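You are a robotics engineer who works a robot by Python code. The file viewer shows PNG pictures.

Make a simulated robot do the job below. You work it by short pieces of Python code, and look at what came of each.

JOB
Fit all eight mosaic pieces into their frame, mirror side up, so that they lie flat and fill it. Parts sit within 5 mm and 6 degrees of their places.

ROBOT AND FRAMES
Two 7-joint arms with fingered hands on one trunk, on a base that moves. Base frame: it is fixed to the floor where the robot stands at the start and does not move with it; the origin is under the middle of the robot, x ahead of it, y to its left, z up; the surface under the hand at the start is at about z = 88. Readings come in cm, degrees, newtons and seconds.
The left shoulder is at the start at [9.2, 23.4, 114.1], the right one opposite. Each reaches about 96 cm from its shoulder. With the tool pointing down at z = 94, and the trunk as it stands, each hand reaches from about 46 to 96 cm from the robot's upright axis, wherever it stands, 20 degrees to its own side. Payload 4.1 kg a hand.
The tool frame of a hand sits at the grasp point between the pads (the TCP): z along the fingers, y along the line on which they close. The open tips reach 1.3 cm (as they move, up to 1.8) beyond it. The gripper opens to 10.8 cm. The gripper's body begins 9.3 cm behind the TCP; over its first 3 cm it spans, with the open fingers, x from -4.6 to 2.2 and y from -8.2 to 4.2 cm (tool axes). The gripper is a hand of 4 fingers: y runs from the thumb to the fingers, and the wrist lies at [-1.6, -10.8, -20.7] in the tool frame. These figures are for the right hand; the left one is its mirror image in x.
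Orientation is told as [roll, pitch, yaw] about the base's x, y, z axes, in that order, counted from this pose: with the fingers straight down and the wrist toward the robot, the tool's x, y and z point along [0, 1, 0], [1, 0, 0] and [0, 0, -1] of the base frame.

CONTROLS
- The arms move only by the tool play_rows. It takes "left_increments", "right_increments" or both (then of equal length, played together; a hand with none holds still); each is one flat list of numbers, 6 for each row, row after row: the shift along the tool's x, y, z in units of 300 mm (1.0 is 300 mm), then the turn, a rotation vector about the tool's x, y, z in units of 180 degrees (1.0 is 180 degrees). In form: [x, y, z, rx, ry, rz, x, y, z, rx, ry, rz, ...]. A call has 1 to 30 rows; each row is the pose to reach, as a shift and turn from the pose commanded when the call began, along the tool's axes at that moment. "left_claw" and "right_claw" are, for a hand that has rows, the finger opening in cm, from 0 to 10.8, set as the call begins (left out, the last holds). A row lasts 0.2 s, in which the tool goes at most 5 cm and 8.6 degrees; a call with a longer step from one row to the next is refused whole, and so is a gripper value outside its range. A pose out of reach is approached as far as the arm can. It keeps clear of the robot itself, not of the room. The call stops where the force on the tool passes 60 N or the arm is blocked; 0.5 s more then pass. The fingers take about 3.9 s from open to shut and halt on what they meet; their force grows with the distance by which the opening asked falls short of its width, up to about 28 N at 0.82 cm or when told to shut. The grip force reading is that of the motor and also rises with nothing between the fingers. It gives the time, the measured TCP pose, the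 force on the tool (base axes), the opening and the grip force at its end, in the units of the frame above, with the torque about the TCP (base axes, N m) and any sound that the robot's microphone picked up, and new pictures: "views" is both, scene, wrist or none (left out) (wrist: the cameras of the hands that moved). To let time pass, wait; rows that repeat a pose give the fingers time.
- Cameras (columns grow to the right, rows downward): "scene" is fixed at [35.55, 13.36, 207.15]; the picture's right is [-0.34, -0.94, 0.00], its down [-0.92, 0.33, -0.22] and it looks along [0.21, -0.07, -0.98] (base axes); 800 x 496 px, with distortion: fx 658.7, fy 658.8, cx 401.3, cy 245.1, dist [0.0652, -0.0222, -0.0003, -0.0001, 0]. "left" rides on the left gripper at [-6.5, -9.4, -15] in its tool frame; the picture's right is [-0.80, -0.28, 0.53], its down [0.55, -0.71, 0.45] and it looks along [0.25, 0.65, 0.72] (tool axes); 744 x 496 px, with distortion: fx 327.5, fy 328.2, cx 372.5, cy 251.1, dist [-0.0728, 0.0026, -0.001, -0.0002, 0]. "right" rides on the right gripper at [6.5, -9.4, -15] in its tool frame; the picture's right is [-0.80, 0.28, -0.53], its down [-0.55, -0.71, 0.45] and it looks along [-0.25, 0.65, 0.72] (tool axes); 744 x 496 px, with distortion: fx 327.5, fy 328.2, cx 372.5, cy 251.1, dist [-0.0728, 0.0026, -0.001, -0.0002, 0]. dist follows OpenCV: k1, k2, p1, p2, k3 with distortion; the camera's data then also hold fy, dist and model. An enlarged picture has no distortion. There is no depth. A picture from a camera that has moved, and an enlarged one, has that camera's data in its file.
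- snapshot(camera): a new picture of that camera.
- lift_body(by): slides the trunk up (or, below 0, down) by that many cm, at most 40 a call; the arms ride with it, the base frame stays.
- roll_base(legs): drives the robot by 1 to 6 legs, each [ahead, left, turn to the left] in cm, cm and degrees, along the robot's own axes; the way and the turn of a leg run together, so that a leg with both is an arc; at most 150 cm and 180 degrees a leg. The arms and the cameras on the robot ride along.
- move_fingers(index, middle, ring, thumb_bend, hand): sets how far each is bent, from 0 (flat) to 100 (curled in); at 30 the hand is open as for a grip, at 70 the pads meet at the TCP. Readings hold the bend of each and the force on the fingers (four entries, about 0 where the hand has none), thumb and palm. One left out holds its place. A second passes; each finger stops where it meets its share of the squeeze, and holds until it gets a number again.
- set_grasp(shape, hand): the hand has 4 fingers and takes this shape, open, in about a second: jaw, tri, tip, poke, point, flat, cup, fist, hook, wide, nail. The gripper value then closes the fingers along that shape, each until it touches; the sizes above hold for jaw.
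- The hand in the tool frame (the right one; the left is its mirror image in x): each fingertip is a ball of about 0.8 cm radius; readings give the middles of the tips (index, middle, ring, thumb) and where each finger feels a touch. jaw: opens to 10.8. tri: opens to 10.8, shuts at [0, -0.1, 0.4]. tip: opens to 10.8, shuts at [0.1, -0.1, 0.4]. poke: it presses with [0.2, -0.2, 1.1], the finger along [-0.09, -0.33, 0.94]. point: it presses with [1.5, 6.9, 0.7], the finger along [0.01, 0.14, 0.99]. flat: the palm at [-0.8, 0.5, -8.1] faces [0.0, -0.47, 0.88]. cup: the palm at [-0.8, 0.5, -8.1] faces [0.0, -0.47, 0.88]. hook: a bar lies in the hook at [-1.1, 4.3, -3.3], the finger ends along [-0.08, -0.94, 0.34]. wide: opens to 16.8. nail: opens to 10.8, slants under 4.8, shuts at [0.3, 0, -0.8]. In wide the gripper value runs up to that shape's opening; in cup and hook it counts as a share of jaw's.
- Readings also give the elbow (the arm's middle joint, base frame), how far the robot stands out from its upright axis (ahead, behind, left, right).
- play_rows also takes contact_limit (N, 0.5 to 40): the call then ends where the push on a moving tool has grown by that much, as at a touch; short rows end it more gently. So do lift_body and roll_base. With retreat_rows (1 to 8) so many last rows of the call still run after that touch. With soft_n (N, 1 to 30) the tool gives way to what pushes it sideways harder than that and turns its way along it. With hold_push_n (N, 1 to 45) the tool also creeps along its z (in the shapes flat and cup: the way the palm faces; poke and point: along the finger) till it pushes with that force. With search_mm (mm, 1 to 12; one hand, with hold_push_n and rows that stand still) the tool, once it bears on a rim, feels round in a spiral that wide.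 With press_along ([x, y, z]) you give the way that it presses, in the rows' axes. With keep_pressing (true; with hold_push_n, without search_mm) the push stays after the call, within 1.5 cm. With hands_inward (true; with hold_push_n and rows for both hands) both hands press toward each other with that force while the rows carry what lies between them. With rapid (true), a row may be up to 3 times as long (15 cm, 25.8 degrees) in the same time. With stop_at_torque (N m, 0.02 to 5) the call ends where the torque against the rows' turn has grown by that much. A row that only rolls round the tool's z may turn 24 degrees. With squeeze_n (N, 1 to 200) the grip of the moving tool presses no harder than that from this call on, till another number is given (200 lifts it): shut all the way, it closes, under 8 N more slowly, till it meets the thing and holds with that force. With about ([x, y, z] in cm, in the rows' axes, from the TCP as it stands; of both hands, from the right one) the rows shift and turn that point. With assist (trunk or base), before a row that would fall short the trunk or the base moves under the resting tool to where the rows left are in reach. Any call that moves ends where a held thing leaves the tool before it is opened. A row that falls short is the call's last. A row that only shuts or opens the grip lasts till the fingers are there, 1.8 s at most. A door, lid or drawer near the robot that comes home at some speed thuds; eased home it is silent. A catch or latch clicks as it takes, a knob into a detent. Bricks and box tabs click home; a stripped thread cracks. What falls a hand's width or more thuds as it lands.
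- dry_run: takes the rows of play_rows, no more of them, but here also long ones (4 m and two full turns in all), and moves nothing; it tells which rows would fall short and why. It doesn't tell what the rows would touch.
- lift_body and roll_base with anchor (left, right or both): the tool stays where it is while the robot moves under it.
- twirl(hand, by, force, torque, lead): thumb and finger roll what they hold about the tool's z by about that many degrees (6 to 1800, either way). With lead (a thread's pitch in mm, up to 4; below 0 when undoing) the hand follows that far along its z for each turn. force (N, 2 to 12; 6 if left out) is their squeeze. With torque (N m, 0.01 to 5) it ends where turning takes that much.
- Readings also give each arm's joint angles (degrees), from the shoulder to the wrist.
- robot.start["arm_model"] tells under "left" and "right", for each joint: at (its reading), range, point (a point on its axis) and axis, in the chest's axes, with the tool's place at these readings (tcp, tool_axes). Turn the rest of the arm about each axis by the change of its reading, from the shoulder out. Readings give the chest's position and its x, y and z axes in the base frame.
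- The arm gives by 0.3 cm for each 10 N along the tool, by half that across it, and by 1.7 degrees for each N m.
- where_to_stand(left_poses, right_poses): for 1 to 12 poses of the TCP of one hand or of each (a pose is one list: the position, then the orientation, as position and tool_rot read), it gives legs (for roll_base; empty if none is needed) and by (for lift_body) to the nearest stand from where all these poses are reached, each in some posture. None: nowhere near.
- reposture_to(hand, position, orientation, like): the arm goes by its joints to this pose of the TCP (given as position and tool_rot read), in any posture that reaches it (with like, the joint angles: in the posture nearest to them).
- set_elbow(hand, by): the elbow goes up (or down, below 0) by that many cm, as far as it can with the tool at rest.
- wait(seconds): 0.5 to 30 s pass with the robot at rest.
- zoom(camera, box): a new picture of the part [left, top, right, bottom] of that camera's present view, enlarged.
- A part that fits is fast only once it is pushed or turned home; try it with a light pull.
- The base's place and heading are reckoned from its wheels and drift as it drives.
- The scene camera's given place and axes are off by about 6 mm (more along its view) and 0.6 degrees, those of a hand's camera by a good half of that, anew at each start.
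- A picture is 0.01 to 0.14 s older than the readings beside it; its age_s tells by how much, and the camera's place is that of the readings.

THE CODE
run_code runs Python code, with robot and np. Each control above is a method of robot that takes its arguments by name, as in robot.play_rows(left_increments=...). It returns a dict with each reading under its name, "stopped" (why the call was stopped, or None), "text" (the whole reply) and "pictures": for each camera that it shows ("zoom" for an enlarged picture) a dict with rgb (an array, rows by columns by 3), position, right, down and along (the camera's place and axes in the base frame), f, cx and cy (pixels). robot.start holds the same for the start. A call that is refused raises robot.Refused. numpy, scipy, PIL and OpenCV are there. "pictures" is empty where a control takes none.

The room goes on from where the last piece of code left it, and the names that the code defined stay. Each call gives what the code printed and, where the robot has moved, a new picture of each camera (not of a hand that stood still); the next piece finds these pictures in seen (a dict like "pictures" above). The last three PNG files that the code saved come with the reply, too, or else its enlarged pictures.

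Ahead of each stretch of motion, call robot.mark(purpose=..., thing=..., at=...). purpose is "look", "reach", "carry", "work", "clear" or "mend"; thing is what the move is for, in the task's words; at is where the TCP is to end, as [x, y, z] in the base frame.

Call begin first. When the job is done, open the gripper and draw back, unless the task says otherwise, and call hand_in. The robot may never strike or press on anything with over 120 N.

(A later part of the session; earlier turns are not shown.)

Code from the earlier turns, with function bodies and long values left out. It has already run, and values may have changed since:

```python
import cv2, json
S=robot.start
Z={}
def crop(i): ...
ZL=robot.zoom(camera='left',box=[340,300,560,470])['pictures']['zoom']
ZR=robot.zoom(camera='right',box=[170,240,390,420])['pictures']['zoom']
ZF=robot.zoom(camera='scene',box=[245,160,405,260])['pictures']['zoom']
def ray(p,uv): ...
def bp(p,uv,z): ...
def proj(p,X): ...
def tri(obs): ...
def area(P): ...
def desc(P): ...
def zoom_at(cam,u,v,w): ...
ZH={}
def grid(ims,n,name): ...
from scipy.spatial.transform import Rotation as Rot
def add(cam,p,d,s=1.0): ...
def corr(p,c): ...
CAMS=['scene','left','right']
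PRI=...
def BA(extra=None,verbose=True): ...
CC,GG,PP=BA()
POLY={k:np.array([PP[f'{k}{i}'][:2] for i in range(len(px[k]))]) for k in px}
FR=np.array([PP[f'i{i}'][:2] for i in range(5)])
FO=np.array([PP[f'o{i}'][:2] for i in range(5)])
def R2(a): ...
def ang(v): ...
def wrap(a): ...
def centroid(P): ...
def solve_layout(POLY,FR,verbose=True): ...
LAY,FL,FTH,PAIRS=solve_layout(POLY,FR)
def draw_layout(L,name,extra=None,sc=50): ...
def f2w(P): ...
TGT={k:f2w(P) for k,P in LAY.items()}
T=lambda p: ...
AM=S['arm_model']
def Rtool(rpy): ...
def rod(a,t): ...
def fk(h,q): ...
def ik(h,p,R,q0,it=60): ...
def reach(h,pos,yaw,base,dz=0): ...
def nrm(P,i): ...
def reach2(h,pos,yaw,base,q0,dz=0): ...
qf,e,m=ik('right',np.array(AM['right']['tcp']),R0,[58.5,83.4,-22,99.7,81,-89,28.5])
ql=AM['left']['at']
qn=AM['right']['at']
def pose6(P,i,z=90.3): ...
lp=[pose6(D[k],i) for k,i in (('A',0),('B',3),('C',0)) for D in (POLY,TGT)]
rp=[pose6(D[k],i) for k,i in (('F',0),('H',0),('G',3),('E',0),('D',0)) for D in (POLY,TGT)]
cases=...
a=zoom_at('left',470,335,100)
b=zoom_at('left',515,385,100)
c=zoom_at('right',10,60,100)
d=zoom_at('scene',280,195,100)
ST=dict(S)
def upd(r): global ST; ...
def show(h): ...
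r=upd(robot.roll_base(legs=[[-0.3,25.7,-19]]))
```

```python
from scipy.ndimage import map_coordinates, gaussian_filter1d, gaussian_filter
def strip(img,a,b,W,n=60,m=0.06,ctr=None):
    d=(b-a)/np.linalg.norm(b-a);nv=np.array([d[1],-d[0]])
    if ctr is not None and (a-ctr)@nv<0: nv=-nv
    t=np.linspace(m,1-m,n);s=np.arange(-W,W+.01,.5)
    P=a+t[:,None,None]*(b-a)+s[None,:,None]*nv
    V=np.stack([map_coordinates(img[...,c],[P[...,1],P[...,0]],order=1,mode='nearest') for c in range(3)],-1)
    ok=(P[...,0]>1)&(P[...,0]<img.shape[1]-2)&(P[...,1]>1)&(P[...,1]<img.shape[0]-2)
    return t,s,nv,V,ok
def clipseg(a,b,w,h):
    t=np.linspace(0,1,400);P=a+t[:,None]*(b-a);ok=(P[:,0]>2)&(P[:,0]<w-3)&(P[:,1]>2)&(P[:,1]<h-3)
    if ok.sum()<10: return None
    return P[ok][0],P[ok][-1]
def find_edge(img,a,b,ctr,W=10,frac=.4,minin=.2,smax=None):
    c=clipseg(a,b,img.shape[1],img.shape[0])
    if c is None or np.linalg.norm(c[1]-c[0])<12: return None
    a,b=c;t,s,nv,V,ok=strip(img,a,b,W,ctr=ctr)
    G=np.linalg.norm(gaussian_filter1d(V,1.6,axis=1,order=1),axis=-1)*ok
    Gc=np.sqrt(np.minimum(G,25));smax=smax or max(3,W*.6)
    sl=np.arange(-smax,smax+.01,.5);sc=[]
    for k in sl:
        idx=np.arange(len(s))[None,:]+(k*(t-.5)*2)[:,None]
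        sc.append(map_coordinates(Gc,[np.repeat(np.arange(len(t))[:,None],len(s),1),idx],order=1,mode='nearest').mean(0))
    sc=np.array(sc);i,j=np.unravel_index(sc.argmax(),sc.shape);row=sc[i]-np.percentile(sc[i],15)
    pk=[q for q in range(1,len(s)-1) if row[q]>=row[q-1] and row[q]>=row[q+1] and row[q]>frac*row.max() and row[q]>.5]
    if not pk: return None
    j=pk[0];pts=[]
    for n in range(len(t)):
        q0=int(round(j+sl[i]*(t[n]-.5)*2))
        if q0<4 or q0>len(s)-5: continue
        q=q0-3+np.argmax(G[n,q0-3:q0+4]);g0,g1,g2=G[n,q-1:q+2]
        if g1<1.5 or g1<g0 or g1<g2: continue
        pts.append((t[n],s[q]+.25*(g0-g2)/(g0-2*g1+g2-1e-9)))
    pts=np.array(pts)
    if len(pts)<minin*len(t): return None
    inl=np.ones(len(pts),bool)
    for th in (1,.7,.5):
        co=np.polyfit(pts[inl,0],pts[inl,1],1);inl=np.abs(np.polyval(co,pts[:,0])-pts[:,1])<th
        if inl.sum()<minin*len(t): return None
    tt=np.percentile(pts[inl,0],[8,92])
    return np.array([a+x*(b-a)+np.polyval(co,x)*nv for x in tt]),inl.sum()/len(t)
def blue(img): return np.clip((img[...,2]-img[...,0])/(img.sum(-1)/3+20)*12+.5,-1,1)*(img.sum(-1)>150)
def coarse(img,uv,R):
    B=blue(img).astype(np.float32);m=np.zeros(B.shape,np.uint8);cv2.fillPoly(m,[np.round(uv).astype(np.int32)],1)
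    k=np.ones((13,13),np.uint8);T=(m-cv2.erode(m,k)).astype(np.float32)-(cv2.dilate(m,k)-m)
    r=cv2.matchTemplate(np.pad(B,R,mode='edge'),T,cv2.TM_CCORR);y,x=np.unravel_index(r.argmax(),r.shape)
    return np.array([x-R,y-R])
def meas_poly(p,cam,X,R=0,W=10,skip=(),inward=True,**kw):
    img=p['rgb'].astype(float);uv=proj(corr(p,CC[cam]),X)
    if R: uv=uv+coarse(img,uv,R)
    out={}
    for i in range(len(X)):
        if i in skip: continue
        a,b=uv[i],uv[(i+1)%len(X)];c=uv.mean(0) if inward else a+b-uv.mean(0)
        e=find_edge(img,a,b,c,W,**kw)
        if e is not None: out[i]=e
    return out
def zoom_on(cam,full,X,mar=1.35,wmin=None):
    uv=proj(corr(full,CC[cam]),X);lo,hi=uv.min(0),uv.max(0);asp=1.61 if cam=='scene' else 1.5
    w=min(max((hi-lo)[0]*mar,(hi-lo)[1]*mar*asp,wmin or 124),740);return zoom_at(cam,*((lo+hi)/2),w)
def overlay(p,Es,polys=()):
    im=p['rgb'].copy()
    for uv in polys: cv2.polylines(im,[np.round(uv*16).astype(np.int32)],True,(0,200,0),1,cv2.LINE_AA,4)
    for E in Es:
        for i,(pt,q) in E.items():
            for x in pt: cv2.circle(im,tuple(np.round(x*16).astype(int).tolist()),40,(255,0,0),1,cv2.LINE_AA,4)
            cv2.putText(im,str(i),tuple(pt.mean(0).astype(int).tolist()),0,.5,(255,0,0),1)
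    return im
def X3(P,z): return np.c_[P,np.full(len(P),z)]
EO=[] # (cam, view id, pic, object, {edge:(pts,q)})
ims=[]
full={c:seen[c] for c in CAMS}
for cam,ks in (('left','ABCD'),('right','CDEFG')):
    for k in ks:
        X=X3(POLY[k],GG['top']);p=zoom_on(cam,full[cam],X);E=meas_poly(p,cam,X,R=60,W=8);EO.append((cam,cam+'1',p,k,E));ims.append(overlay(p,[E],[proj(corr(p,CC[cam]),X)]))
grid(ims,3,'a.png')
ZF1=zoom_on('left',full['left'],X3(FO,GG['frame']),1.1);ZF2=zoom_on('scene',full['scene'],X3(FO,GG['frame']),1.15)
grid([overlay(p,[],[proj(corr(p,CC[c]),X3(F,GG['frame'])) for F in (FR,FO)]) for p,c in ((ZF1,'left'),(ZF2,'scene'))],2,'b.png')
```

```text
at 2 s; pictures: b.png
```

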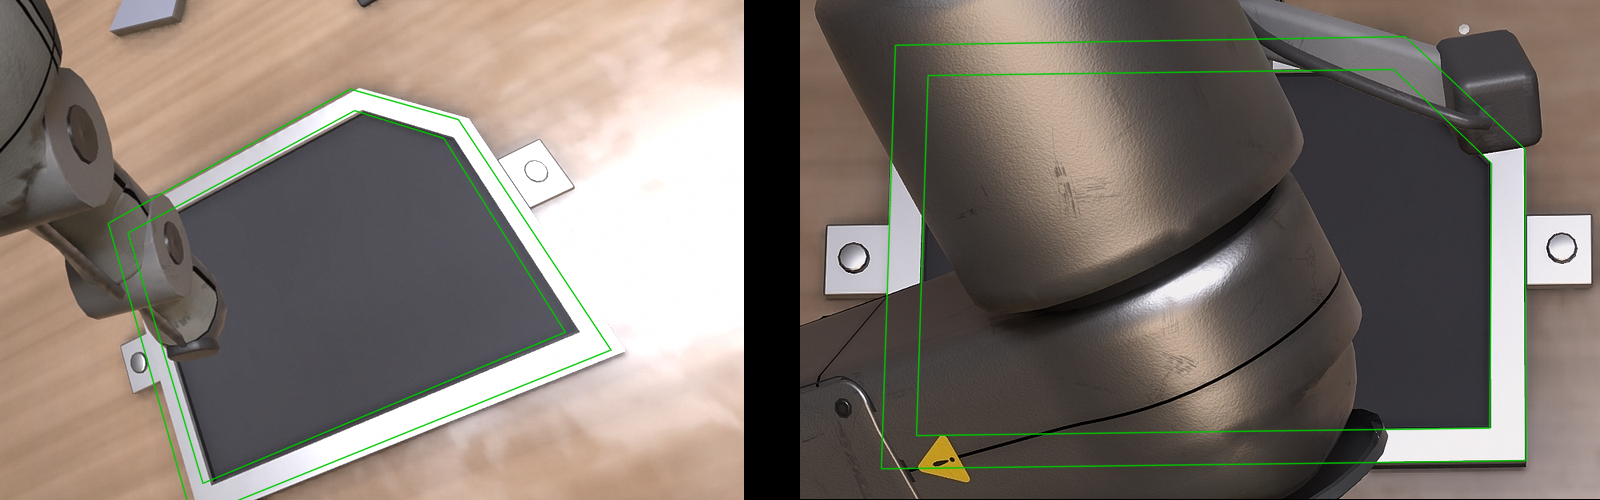

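View /workdir/runs/start0/a.png

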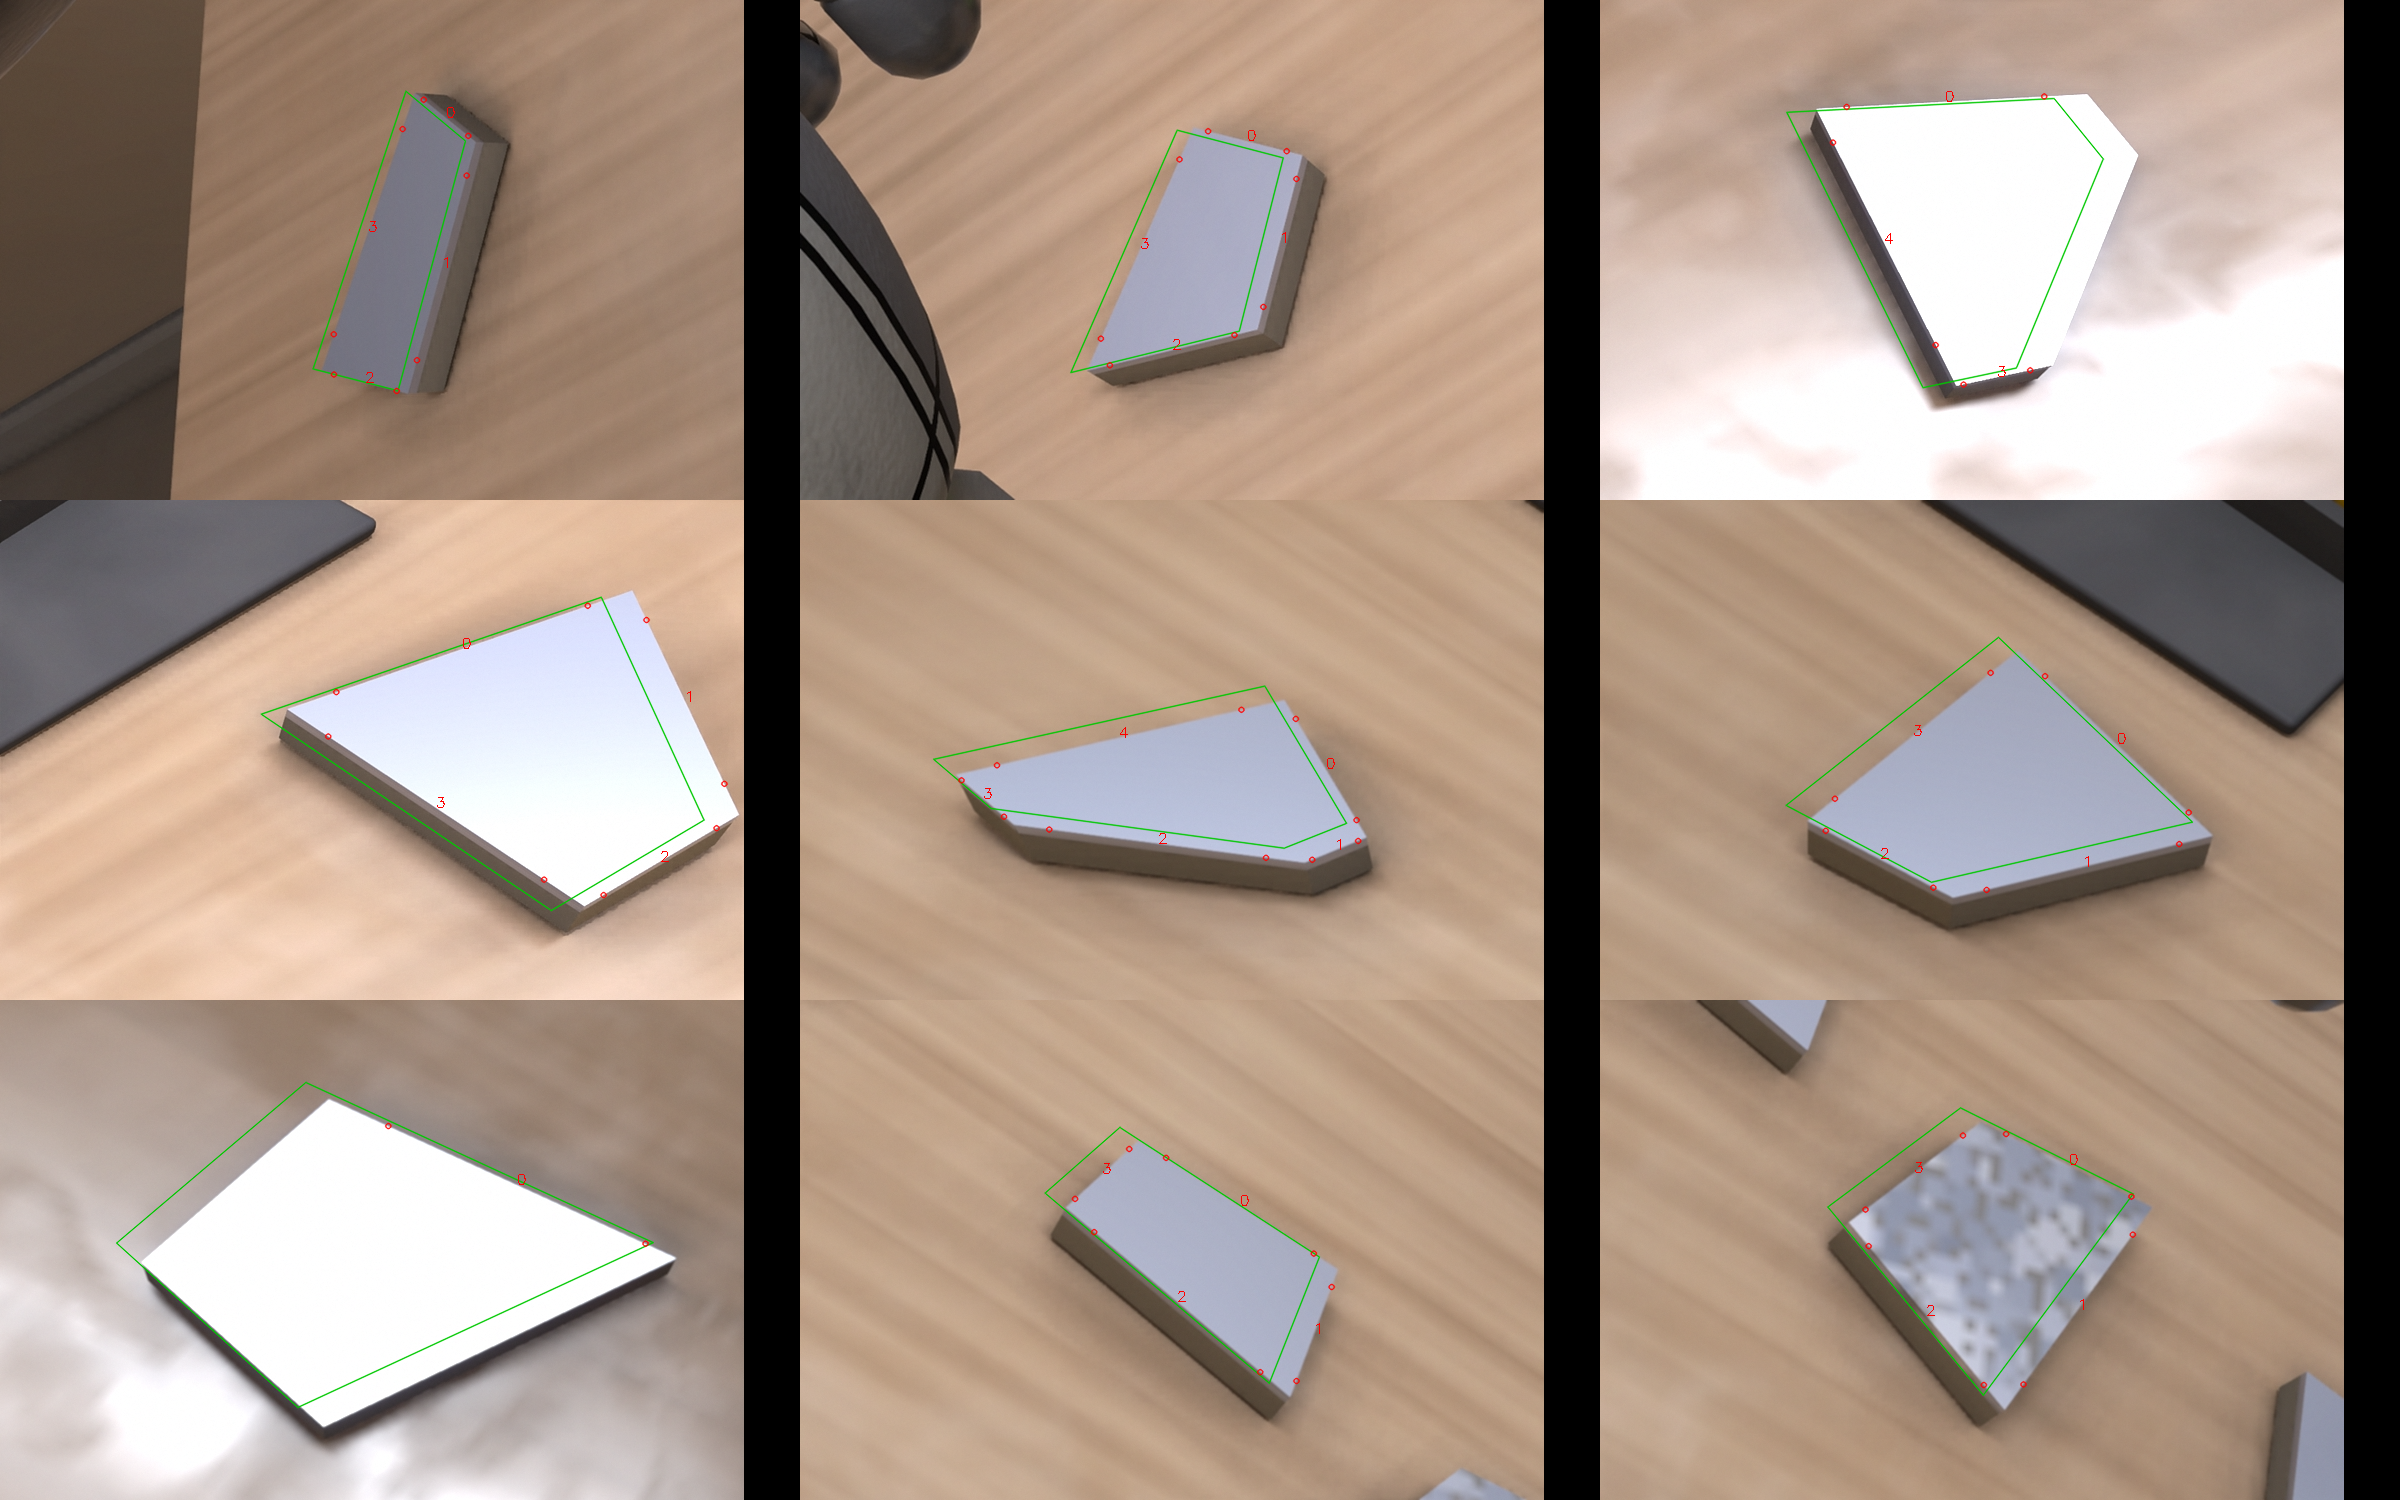

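```python
from scipy.sparse import lil_matrix
import time
ims=[]
for cam,p,k in [('scene',Z[k],k) for k in Z]+[('right',ZR,'F'),('right',ZR,'G')]+[({'L':'left','R':'right'}[n[0]],ZH[n],n[1]) for n in ZH if n[1]!='M']:
    E=meas_poly(p,cam,X3(POLY[k],GG['top']),W=5,minin=.3);EO.append((cam,cam+'0',p,k,E))
def meas_frame(p,cam,vid,W=5,shift=None,store=True,**kw):
    q=dict(p)
    if shift is not None: q['cx']+=shift[0];q['cy']+=shift[1]
    Ei=meas_poly(q,cam,X3(FR,GG['frame']),W=W,inward=False,**kw);Eo=meas_poly(q,cam,X3(FO,GG['frame']),W=W,**kw)
    if store: EO.append((cam,vid,p,'fi',Ei));EO.append((cam,vid,p,'fo',Eo))
    return overlay(p,[Ei,Eo])
ims=[meas_frame(ZF,'scene','scene0'),meas_frame(ZF2,'scene','scene0'),meas_frame(ZL,'left','left0'),meas_frame(ZF1,'left','left1',W=7,shift=(10,1))]
grid(ims,2,'a.png')
def frame_poly(f):
    x,y,th,W,H,c,w=f;t=np.tan(np.radians(22.5))*w
    I=np.array([[0,0],[0,H],[W-c,H],[W,H-c],[W,0]]);O=np.array([[-w,-w],[-w,H+w],[W-c+t,H+w],[W+w,H-c+t],[W+w,-w]])
    return I@R2(th).T+[x,y],O@R2(th).T+[x,y]
PAR={**{'c'+c:CC[c].copy() for c in CAMS},'drift':np.zeros(3),'ztop':np.array([GG['top']]),'zfr':np.array([GG['frame']]),'zin':np.array([GG['top']+.42]),'fr':np.array([*FR[0],FTH,18.15,11.93,3.15,1.08])}
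for k in POLY: PAR[k]=POLY[k].ravel().copy()
def camof(cam,vid,p,P):
    q=corr(p,P['c'+cam])
    if cam!='scene' and 'v'+vid in P:
        v=P['v'+vid];Rv=Rot.from_rotvec(np.radians(v[3:])).as_matrix();q['position']=q['position']+v[:3]
        for a in ('right','down','along'): q[a]=Rv@q[a]
    if vid==cam+'0' or cam=='scene':
        d=P['drift'];Rz=np.eye(3);Rz[:2,:2]=R2(d[2]);q['position']=Rz@q['position']+[d[0],d[1],0]
        for a in ('right','down','along'): q[a]=Rz@q[a]
    return q
def objX(o,P):
    if o in ('fi','fo'): return X3(frame_poly(P['fr'])[o=='fo'],P['zfr'][0])
    V=P[o[0]].reshape(-1,2)
    if len(o)==1: return X3(V,P['ztop'][0])
    t=P['p'+o];return X3((V-centroid(V))@R2(t[2]).T+t[:2],P['zin'][0])
def eres(uv,E):
    r=[]
    for i,(pt,qq) in E.items():
        a,b=uv[i],uv[(i+1)%len(uv)];d=(b-a)/np.linalg.norm(b-a);r+=list((pt-a)@np.array([d[1],-d[0]]))
    return np.array(r)
VS=np.array([.03,.03,.03,.05,.05,.05]);EXTRA=[]
def BA2(verbose=True,iters=6):
    global CC,POLY,FR,FO,FTH,COV
    blocks=[]
    for cam,vid,p,o,E in EO:
        if not E: continue
        dep=['c'+cam]+(['fr','zfr'] if o in ('fi','fo') else [o,'ztop'] if len(o)==1 else [o[0],'p'+o,'zin'])
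        if cam!='scene': PAR.setdefault('v'+vid,np.zeros(6));dep.append('v'+vid)
        if vid==cam+'0' or cam=='scene': dep.append('drift')
        sg=.5 if cam=='scene' else .6
        blocks.append((lambda P,cam=cam,vid=vid,p=p,o=o,E=E,sg=sg:eres(proj(camof(cam,vid,p,P),objX(o,P)),E)/sg,dep,(vid,o,list(E))))
    for c in CAMS: blocks.append((lambda P,c=c:P['c'+c]/PRI[c],['c'+c],None))
    blocks.append((lambda P:P['drift']/[.4,.4,.5],['drift'],None));blocks.append((lambda P:(P['zin']-P['ztop']-.42)/.1,['zin','ztop'],None))
    for k in PAR:
        if k[0]=='v': blocks.append((lambda P,k=k:P[k]/VS,[k],None))
    blocks+=EXTRA
    off={};n=0
    for k in PAR: off[k]=n;n+=len(PAR[k])
    for it in range(iters):
        Hh=np.eye(n)*1e-6;g=np.zeros(n);bad=[];rs=[]
        for f,dep,tag in blocks:
            r=f(PAR);J=[];ix=[]
            for k in dep:
                for j in range(len(PAR[k])):
                    PAR[k][j]+=1e-4;J.append((f(PAR)-r)/1e-4);PAR[k][j]-=1e-4;ix.append(off[k]+j)
            J=np.array(J).T;w=np.ones(len(r))
            if tag:
                sc=[30,8,3][it] if it<3 else 2
                w=1/(1+(r/sc)**2);rs+=list(r)
                if np.abs(r).max()>3.5: bad.append((*tag,r.round(0)))
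            Hh[np.ix_(ix,ix)]+=J.T@(J*w[:,None]);g[ix]+=J.T@(w*r)
        dx=-np.linalg.solve(Hh,g)
        for k in PAR: PAR[k]=PAR[k]+dx[off[k]:off[k]+len(PAR[k])]
    COV=np.linalg.inv(Hh);sd=np.sqrt(np.diag(COV))
    CC={c:PAR['c'+c] for c in CAMS};POLY={k:PAR[k].reshape(-1,2) for k in POLY};FR,FO=frame_poly(PAR['fr']);FTH=PAR['fr'][2]
    GG['top']=PAR['ztop'][0];GG['frame']=PAR['zfr'][0];GG['in']=PAR['zin'][0];GG['table']=GG['top']-1.2
    if verbose:
        for k in PAR:
            if k not in POLY and (k[0]!='v' or k in [x for x in PAR if x[0]=='v'][-4:]): print(k,PAR[k],'sd',sd[off[k]:off[k]+len(PAR[k])])
        print('median',np.median(np.abs(rs)),'bad',bad[-8:])
def cam_now(cam,p,vid='x'): return camof(cam,vid,p,PAR)
def meas_poly(p,cam,X,R=0,W=10,skip=(),inward=True,vid='x',**kw):
    img=p['rgb'].astype(float);uv=proj(cam_now(cam,p,vid),X)
    if R: uv=uv+coarse(img,uv,R)
    out={}
    for i in range(len(X)):
        if i in skip: continue
        a,b=uv[i],uv[(i+1)%len(X)];c=uv.mean(0) if inward else a+b-uv.mean(0)
        e=find_edge(img,a,b,c,W,**kw)
        if e is not None: out[i]=e
    return out
def zoom_on(cam,full,X,mar=1.35,wmin=None):
    uv=proj(cam_now(cam,full),X);lo,hi=uv.min(0),uv.max(0);asp=1.61 if cam=='scene' else 1.5
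    w=min(max((hi-lo)[0]*mar,(hi-lo)[1]*mar*asp,wmin or 124),740);return zoom_at(cam,*((lo+hi)/2),w)
t0=time.time();BA2();print(time.time()-t0)
```

```text
cscene [ 0.23 -0.24 -0.03 -0.25 -0.88  0.26] sd [0.26 0.24 0.59 0.08 0.08 0.16]
cleft [-0.08 -0.02 -0.13  0.   -0.15  0.13] sd [0.19 0.18 0.27 0.11 0.09 0.12]
cright [-0.13  0.09 -0.03  0.25  0.    0.04] sd [0.2  0.21 0.27 0.1  0.09 0.12]
drift [-0.25 -0.44 -0.  ] sd [0.07 0.12 0.05]
ztop [89.61] sd [0.41]
zfr [89.31] sd [0.41]
zin [90.03] sd [0.42]
fr [  68.92   27.5  -109.1    18.24   11.95    3.22    1.07] sd [0.28 0.28 0.17 0.13 0.09 0.03 0.01]
vleft1 [-0.01 -0.01  0.03 -0.05 -0.04 -0.02] sd [0.03 0.03 0.02 0.04 0.04 0.04]
vright1 [ 0.01  0.01 -0.04  0.01  0.01  0.01] sd [0.03 0.03 0.02 0.04 0.04 0.04]
vright0 [-0.01 -0.01  0.04 -0.   -0.02 -0.  ] sd [0.03 0.03 0.02 0.04 0.04 0.04]
vleft0 [ 0.    0.01 -0.03  0.04  0.05  0.01] sd [0.03 0.03 0.02 0.04 0.04 0.04]
median 0.16795631685816176 bad [('scene0', 'fo', [0, 3, 4], array([-0., -1., -0., -0., -1.,  7.])), ('left0', 'fo', [0, 1, 2, 3, 4], array([-1.,  4., -0.,  0., -0.,  0.,  1.,  1.,  0., -0.]))]
0.46797943115234375
at 2 s; pictures: a.png
```

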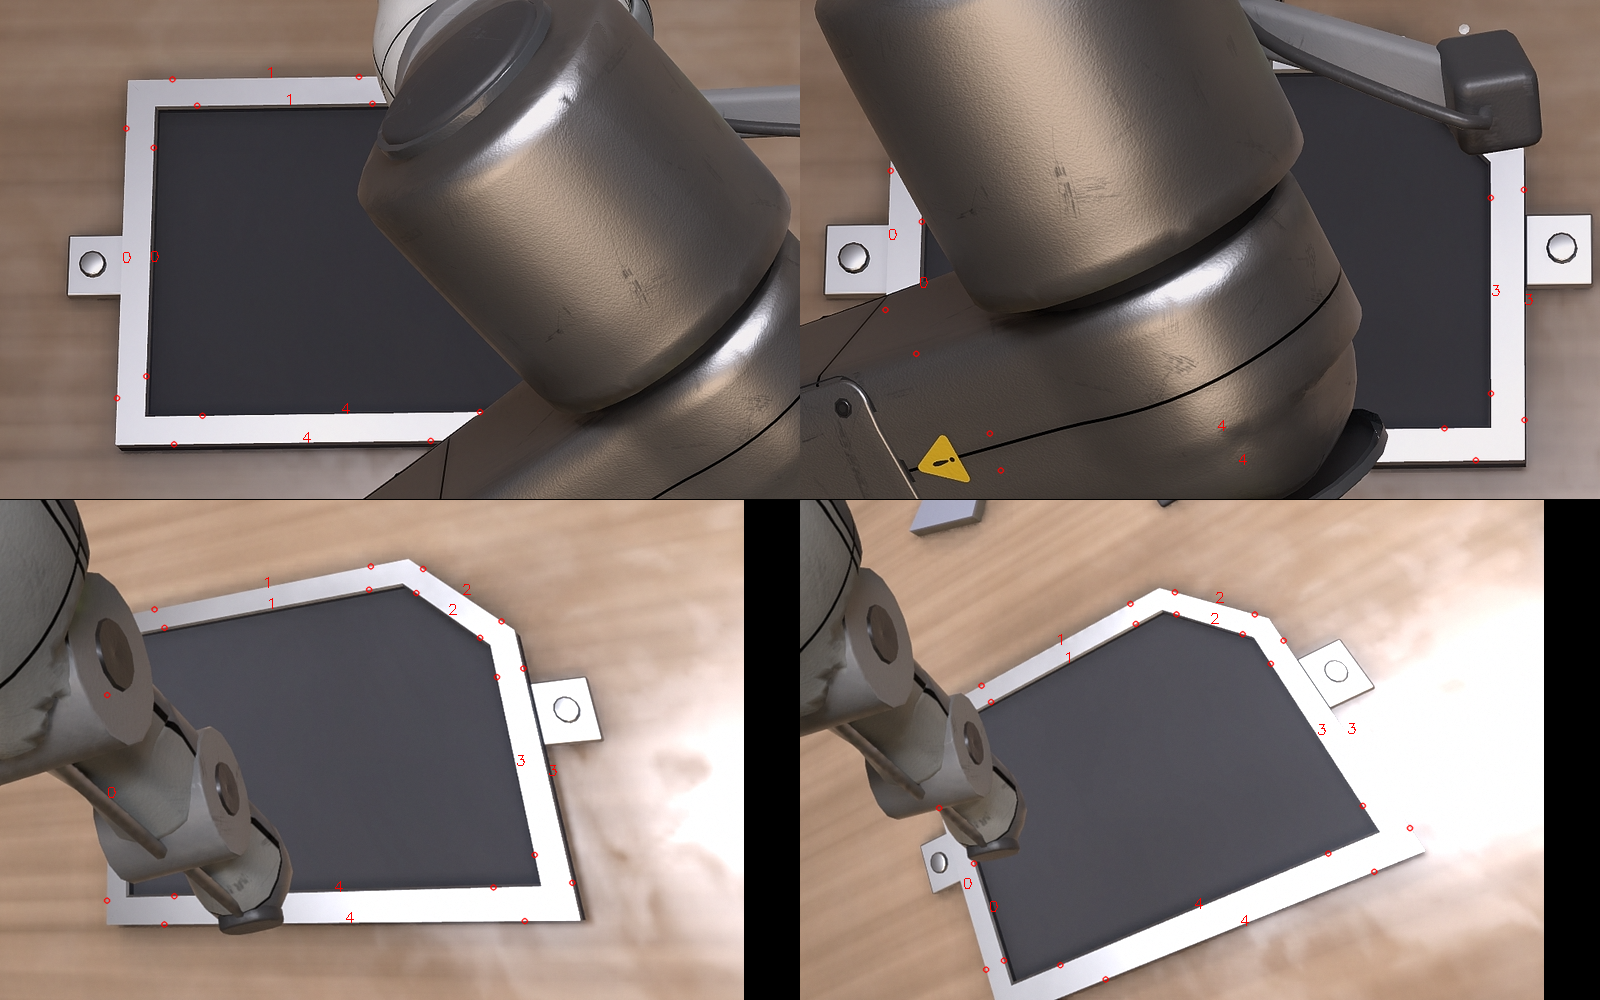

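```python
CMD={h:(np.array(ST[h+'_position'],float),Rtool(ST[h+'_tool_rot'])) for h in ('left','right')}
def cur(h): return np.array(ST[h+'_position'],float),Rtool(ST[h+'_tool_rot'])
def bez(C,t):
    C=np.array(C,float);P=np.repeat(C[None],len(t),0)
    while P.shape[1]>1: P=P[:,:-1]*(1-t)[:,None,None]+P[:,1:]*t[:,None,None]
    return P[:,0]
def prof(n):
    v=np.minimum(1,np.minimum(np.arange(n)+.6,n-np.arange(n)-.4)/min(3,max(n/2,1)));return np.cumsum(v)/v.sum()
def plan(h,pos,rpy,via=(),vmax=4.2,wmax=7.5,n=None,rs=(0,1)):
    p0,Ra=cur(h);Rb=Rtool(rpy) if np.shape(rpy)==(3,) else rpy
    C=bez([p0,*via,pos],np.linspace(0,1,300));L=np.r_[0,np.cumsum(np.linalg.norm(np.diff(C,axis=0),axis=1))]
    rv=Rot.from_matrix(Ra.T@Rb).as_rotvec();A=np.degrees(np.linalg.norm(rv))
    fr=lambda s:np.clip((s-rs[0])/(rs[1]-rs[0]),0,1)
    if n is None:
        n=2
        while np.diff(np.r_[0,prof(n)]).max()*L[-1]>vmax or np.diff(fr(np.r_[0,prof(n)])).max()*A>wmax: n+=1
    s=prof(n);P=np.stack([np.interp(s*L[-1],L,C[:,i]) for i in range(3)],1)
    return np.c_[(P-p0)@Ra/30,fr(s)[:,None]*rv/np.pi]
def play(views=None,**kw):
    a={}
    for h in ('left','right'):
        if h in kw: a[h+'_increments']=[float(x) for x in np.array(kw.pop(h)).ravel()]
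    if views: a['views']=views
    r=upd(robot.play_rows(**a,**kw))
    for h in ('left','right'):
        if h+'_increments' in a: show(h);TIPS[h].append((ST[h+'_finger_gap'],np.array(ST[h+'_fingertips'])))
    for k in r:
        if 'sound' in k or 'touch' in k or 'short' in k or 'note' in k: print(k,r[k])
    return r
TIPS={'left':[],'right':[]}
def dry(**kw):
    r=robot.dry_run(**{h+'_increments':[float(x) for x in np.array(v).ravel()] for h,v in kw.items()});print('dry:',r['text']);return r
def rowto(h,pos,rpy):
    p0,Ra=cur(h);return np.r_[(np.array(pos)-p0)@Ra/30,Rot.from_matrix(Ra.T@Rtool(rpy)).as_rotvec()/np.pi]
def hit(P,i,c,d):
    a,b=P[i],P[(i+1)%len(P)];t,s=np.linalg.solve(np.c_[d,a-b],a-c);return c+t*d,s*np.linalg.norm(b-a),np.linalg.norm(b-a)
def grasp(P,i,j,dyaw=0,side=0,verbose=True):
    yaw=nrm(P,i)+dyaw;d=R2(yaw)[:,0];x=R2(yaw)[:,1];c=centroid(P)+side*x
    a,sa,La=hit(P,i,c,d);b,sb,Lb=hit(P,j,c,d)
    if verbose: print('fingers at %.2f of %.2f, thumb at %.2f of %.2f, width %.2f yaw %.1f'%(sa,La,sb,Lb,np.linalg.norm(a-b),yaw),(a+b)/2)
    return (a+b)/2,yaw,np.linalg.norm(a-b)
LAY,FL,FTH,PAIRS=solve_layout(POLY,FR,False);TGT={k:f2w(P) for k,P in LAY.items()}
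g,yaw,w=grasp(POLY['B'],3,1);gt,yawt,_=grasp(TGT['B'],3,1)
dry(left=[rowto('left',[*g,95],[0,0,yaw]),rowto('left',[*g,90],[0,0,yaw]),rowto('left',[*gt,94],[0,0,yawt]),rowto('left',[*gt,90.5],[0,0,yawt])])
```

```text
fingers at 3.87 of 6.85, thumb at 3.03 of 4.56, width 4.00 yaw 22.5 [90.68 12.53]
fingers at 3.87 of 6.85, thumb at 3.03 of 4.56, width 4.00 yaw 70.9 [76.49 22.56]
dry: every row is in reach
left fingertips at the last pose, as now bent (base frame): [[79.2, 28.1, 90.3], [77.4, 28.7, 90.3], [75.8, 29.4, 90.7], [73.7, 17.0, 90.5]]
at 2 s; pictures: scene
```

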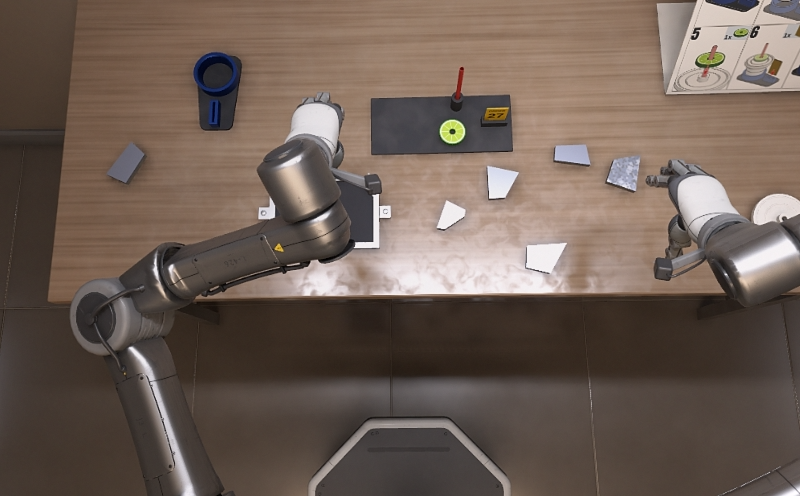

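```python
def mark(p,t,at): robot.mark(purpose=p,thing=t,at=[round(float(x),1) for x in at])
mark('reach','mosaic piece',[*g,90.2])
upd(robot.set_grasp(shape='tri',hand='left'));show('left')
r=play(left=plan('left',[*g,95],[0,0,yaw],via=[[*g,104]]),left_claw=6.2)
print(r['text'])
```

```text
left t 3.2 pos [72.22, 12.02, 113.64] rot [0.1, 0.1, -19.0] F [1.0, 0.6, 0.4] gap 10.54 grip 0.0 ff [0.1, 0.0, 0.1, 0.1, 0.1, 0.0]
  tips [[-0.97, 6.05, 0.41], [0.98, 6.15, 0.34], [2.65, -0.8, -5.39], [0.66, -6.07, 0.21]] q [83.9, 43.7, -46.3, 104.3, 61.7, -103.2, 67.3] elbow [58.36, 46.55, 116.94]
left t 6.3 pos [90.73, 12.56, 95.0] rot [-0.3, -0.1, 22.4] F [0.0, -0.1, 0.4] gap 6.21 grip 0.2 ff [0.0, 0.0, 0.0, 0.0, 0.1, 0.0]
  tips [[-0.92, 3.74, 0.56], [0.93, 3.9, 0.39], [2.68, -0.81, -5.85], [0.41, -3.99, 0.29]] q [81.1, 26.3, -63.1, 56.4, 43.5, -90.0, 84.6] elbow [57.44, 35.87, 110.74]
time: 6.3
left_position: [90.73, 12.56, 95.0]
left_tool_rot: [-0.3, -0.1, 22.4]
left_force: [0.0, -0.1, 0.4]
left_torque: [-0.02, 0.04, -0.01]
left_finger_gap: 6.21
left_grasp_force: 0.2
left_shape: tri
left_bend: [47.0, 47.0, 95.0, 47.0]
left_finger forces: [0.0, 0.0, 0.0, 0.0, 0.1, 0.0]
left_fingertips: [[-0.92, 3.74, 0.56], [0.93, 3.9, 0.39], [2.68, -0.81, -5.85], [0.41, -3.99, 0.29]]
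left_joint angles: [81.1, 26.3, -63.1, 56.4, 43.5, -90.0, 84.6]
left_elbow: [57.44, 35.87, 110.74]
right_position: [46.37, -30.29, 112.28]
right_tool_rot: [0.0, 0.1, -19.0]
right_force: [0.3, 0.3, 0.1]
right_torque: [-0.03, -0.03, -0.01]
right_finger_gap: 10.78
right_grasp_force: 0.1
right_shape: jaw
right_bend: [30.0, 30.0, 30.0, 30.0]
right_finger forces: [0.1, 0.0, 0.1, 0.0, 0.0, 0.0]
right_fingertips: [[0.96, 6.06, 0.4], [-1.01, 6.18, 0.38], [-2.77, 6.17, 0.01], [-0.7, -6.13, 0.3]]
right_joint angles: [58.6, 83.4, -22.1, 99.7, -98.9, 89.2, -151.4]
right_elbow: [7.77, -38.42, 117.61]
left joints allow a turn about the tool's z of: [100.0, -20.0]
trunk travel left (down, up): [-62.9, 31.1]
robot x, y, heading: [3.88, 24.71, -19.0]
stands out: [92.0, 28.9, 35.5, 66.0]
chest position: [4.13, 24.4, 112.26]
chest axes: [[0.9456, -0.3254, -0.0047], [0.3254, 0.9456, 0.0014], [0.0039, -0.0029, 1.0]]
at 6 s; pictures: scene, left
```

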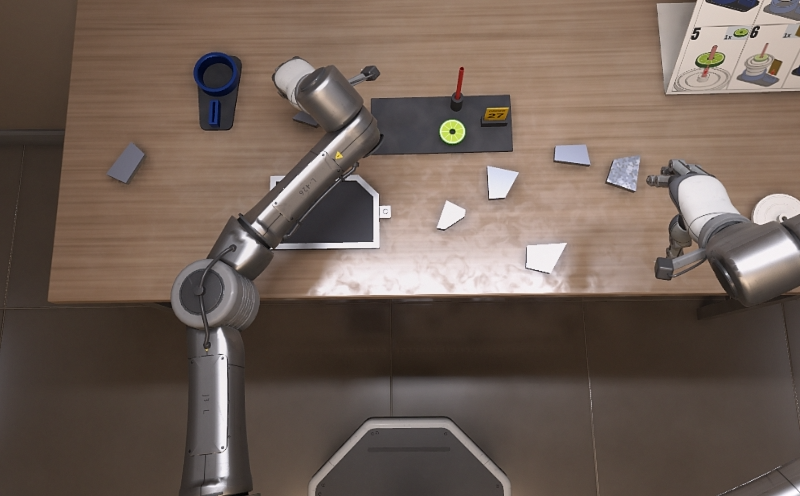

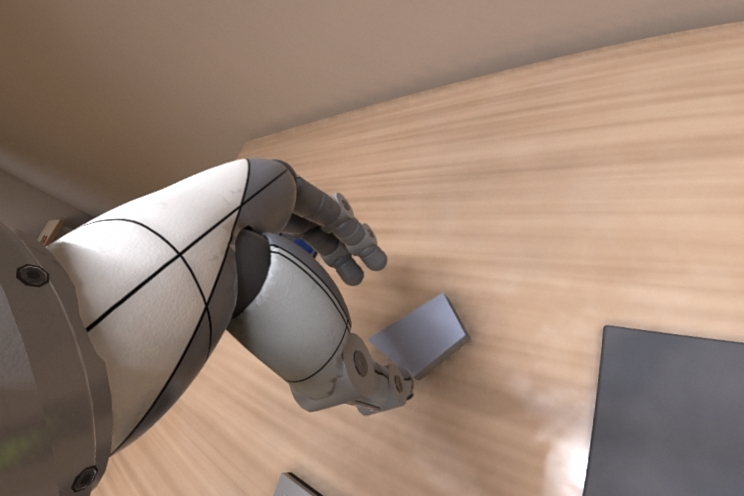

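```python
def tipsW(h):
    p,R=cur(h);return p+np.array(ST[h+'_fingertips'])@R.T
def ballcirc(q,c,r=.8):
    d=c-q['position'];D=np.linalg.norm(d);d/=D;a=np.cross(d,[0,0,1]);a/=np.linalg.norm(a);b=np.cross(d,a);t=np.linspace(0,2*np.pi,40)[:,None]
    return proj(q,c+r*(a*np.cos(t)+b*np.sin(t)))
X=objX('B',PAR);p=zoom_on('left',seen['left'],X);E=meas_poly(p,'left',X,R=50,W=10);EO.append(('left','left2',p,'B',E));i1=overlay(p,[E],[proj(cam_now('left',p),X)])
p=zoom_on('scene',seen['scene'],X3(FO,GG['frame']),1.15);i2=meas_frame(p,'scene','scene0',minin=.3)
BA2()
T=tipsW('left');pt=zoom_on('left',seen['left'],T[:2],wmin=110);pt2=zoom_on('left',seen['left'],T[3:],wmin=110)
grid([i1,i2]+[overlay(p,[],[ballcirc(cam_now('left',p),c) for c in T[[0,1,3]]]) for p in (pt,pt2)],2,'a.png')
```

```text
cscene [ 0.24 -0.23 -0.5  -0.26 -0.89  0.26] sd [0.17 0.19 0.29 0.08 0.07 0.14]
cleft [-0.07 -0.03 -0.1  -0.01 -0.14  0.14] sd [0.14 0.11 0.18 0.09 0.08 0.11]
cright [-0.    0.26  0.03  0.25  0.    0.04] sd [0.17 0.16 0.22 0.09 0.08 0.11]
drift [-0.27 -0.49  0.  ] sd [0.05 0.07 0.05]
ztop [89.33] sd [0.23]
zfr [89.03] sd [0.24]
zin [89.75] sd [0.25]
fr [  68.97   27.61 -109.1    18.36   12.02    3.25    1.07] sd [0.07 0.08 0.14 0.04 0.03 0.02 0.01]
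vright1 [ 0.01  0.01 -0.04  0.01  0.02  0.01] sd [0.03 0.03 0.02 0.04 0.04 0.04]
vright0 [-0.01 -0.01  0.04  0.   -0.03 -0.  ] sd [0.03 0.03 0.02 0.04 0.04 0.04]
vleft0 [ 0.    0.01 -0.03  0.04  0.06  0.01] sd [0.03 0.03 0.02 0.04 0.04 0.04]
vleft2 [ 0.   -0.    0.01  0.01 -0.01 -0.01] sd [0.03 0.03 0.03 0.05 0.05 0.05]
median 0.17614676945877517 bad [('scene0', 'fo', [0, 3, 4], array([-0., -1., -0., -0., -1.,  7.])), ('left0', 'fo', [0, 1, 2, 3, 4], array([-1.,  4., -0.,  0., -0.,  0.,  1.,  1.,  0., -0.]))]
at 6 s; pictures: a.png
```

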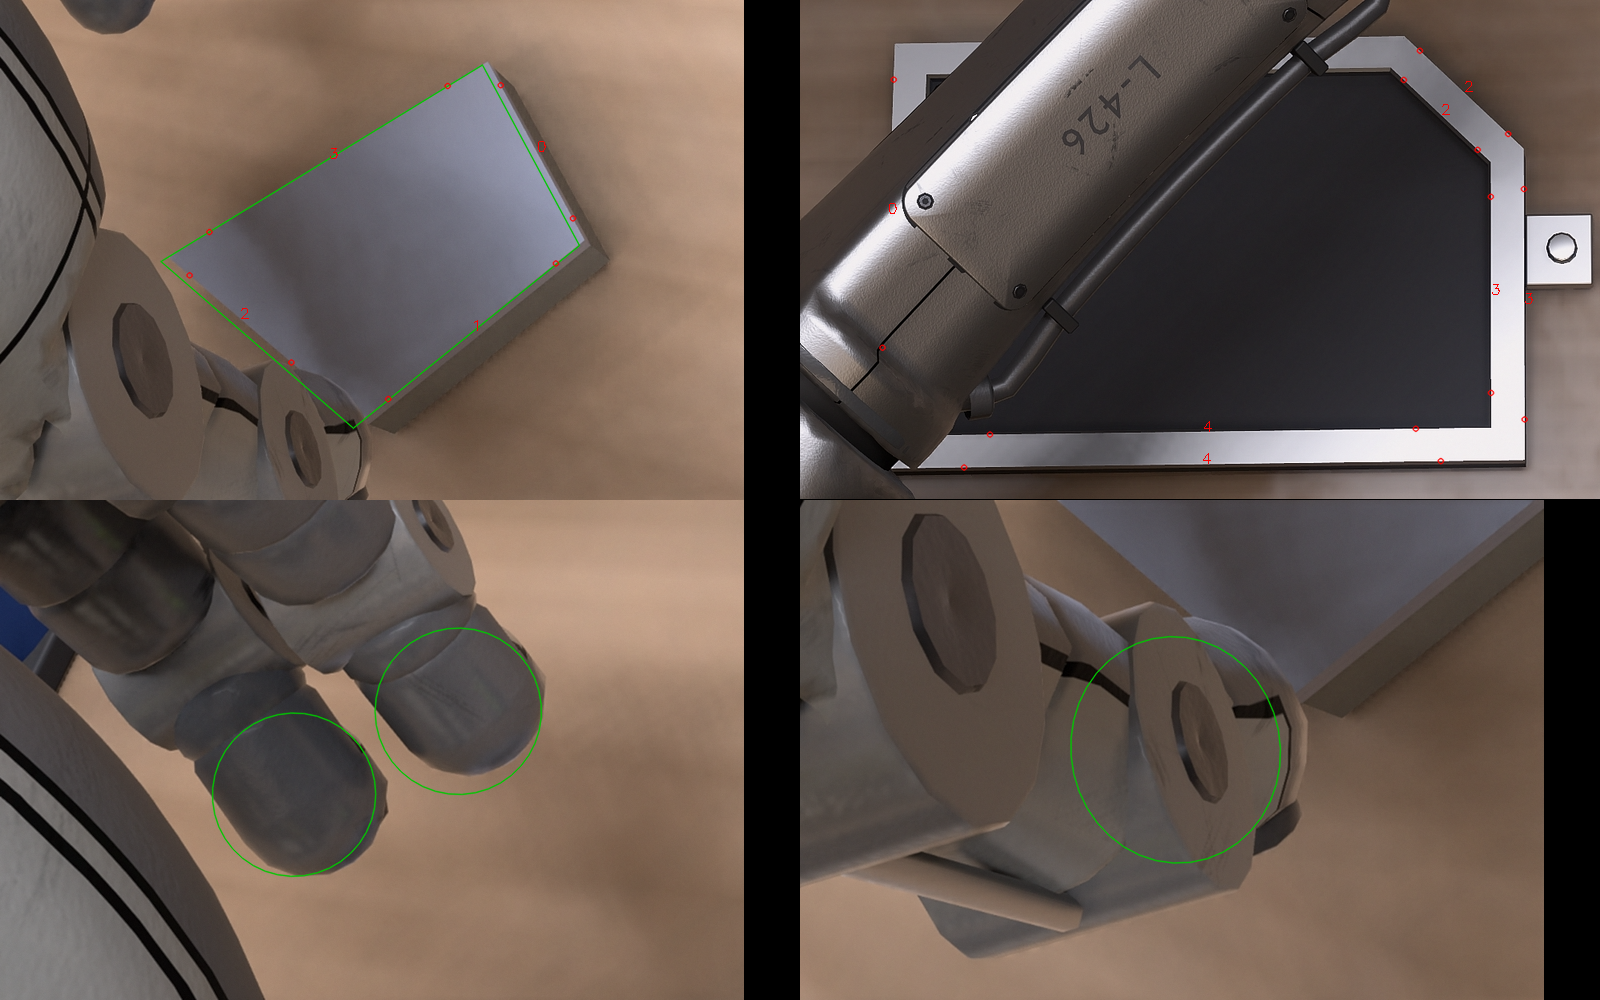

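```python
def tcp_for(h,g,yaw,off):
    return g-(Rtool([0,0,yaw])@np.r_[off,0])[:2]
def rows_z(h,xy,zs,rpy,blend=3):
    p0,Ra=cur(h);rv=Rot.from_matrix(Ra.T@(Rtool(rpy) if np.shape(rpy)==(3,) else rpy)).as_rotvec();out=[]
    for n,z in enumerate(zs):
        f=min(1,(n+1)/blend);p=np.r_[p0[:2]+(np.array(xy)-p0[:2])*f,z];out.append(np.r_[(p-p0)@Ra/30,f*rv/np.pi])
    return np.array(out)
g,yaw,w=grasp(POLY['B'],3,1);xy=tcp_for('left',g,yaw,[.12,-.05])
zs=[94.5,94,93.5,93,92.5,92,91.5,91,90.5,90.1,89.85]+list(np.arange(89.7,88.75,-.12))
r=play(left=rows_z('left',xy,zs,[0,0,yaw]),left_claw=5.4,contact_limit=2.5);print(r['text'][:900])
```

```text
fingers at 3.89 of 6.89, thumb at 3.04 of 4.59, width 4.02 yaw 22.6 [90.87 12.55]
STOPPED: stopped in row 19 (left hand): the force on the tool changed by as much as was asked; the commanded pose now lies on the row's line, as far along as the tool got
left t 10.6 pos [90.91, 12.5, 89.24] rot [0.5, 0.0, 22.7] F [-0.7, -0.7, 0.8] gap 5.35 grip 0.0 ff [0.0, 0.6, 0.1, 0.0, 0.0, 0.0]
  tips [[-0.97, 3.48, 0.4], [0.92, 3.53, 0.4], [2.61, -0.65, -5.94], [0.27, -3.54, 0.27]] q [77.3, 23.8, -64.4, 53.3, 40.8, -86.2, 85.6] elbow [56.54, 34.95, 107.49]
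left_touch [None, [1.18, 3.37, 1.23], None, None]
time: 10.6
left_position: [90.91, 12.5, 89.24]
left_tool_rot: [0.5, 0.0, 22.7]
left_force: [-0.7, -0.7, 0.8]
left_torque: [0.04, -0.05, 0.0]
left_finger_gap: 5.35
left_grasp_force: 0.0
left_shape: tri
left_bend: [50.0, 50.0, 95.0, 50.0]
left_finger forces: [0.0, 0.6, 0.1, 0.0, 0.0, 0.0]
left_fingertips: [[-0.97, 3.48, 0.4], [0.92, 3.53, 0.4], [2.61, -0.65, -5.94], [0.27, -3.54, 0.27]]
left_touch: [-, [1.18, 3.37, 1.23], -, -]
left_joint angles: [77.3, 23.8, -64.4, 53.3, 40.8, -86.2, 85.6]
left_elbow: [56.54, 34.95, 107.49]
right_position: [46.38, -30.29, 112.27]
right_tool_rot: [0.0, 0.1, -19.0]
right_force: [-0.4, -0.4, 0.3]
right_torque: [0.01, 0.0, 0.01]
right_finger_gap: 10.78
right_grasp_force: 0.2
right_shape: jaw
right_bend: [30.0, 30.0, 30.0, 30.0]
right_finger forces: [0.1, 0.0, 0.0, 0.1, 0.1, 0.0]
right_fingertips: [[0.96, 6.06, 0.4], [-1.01, 6.18, 0.38], [-2.77, 6.17, 0.01], [
at 11 s; pictures: scene, left
```

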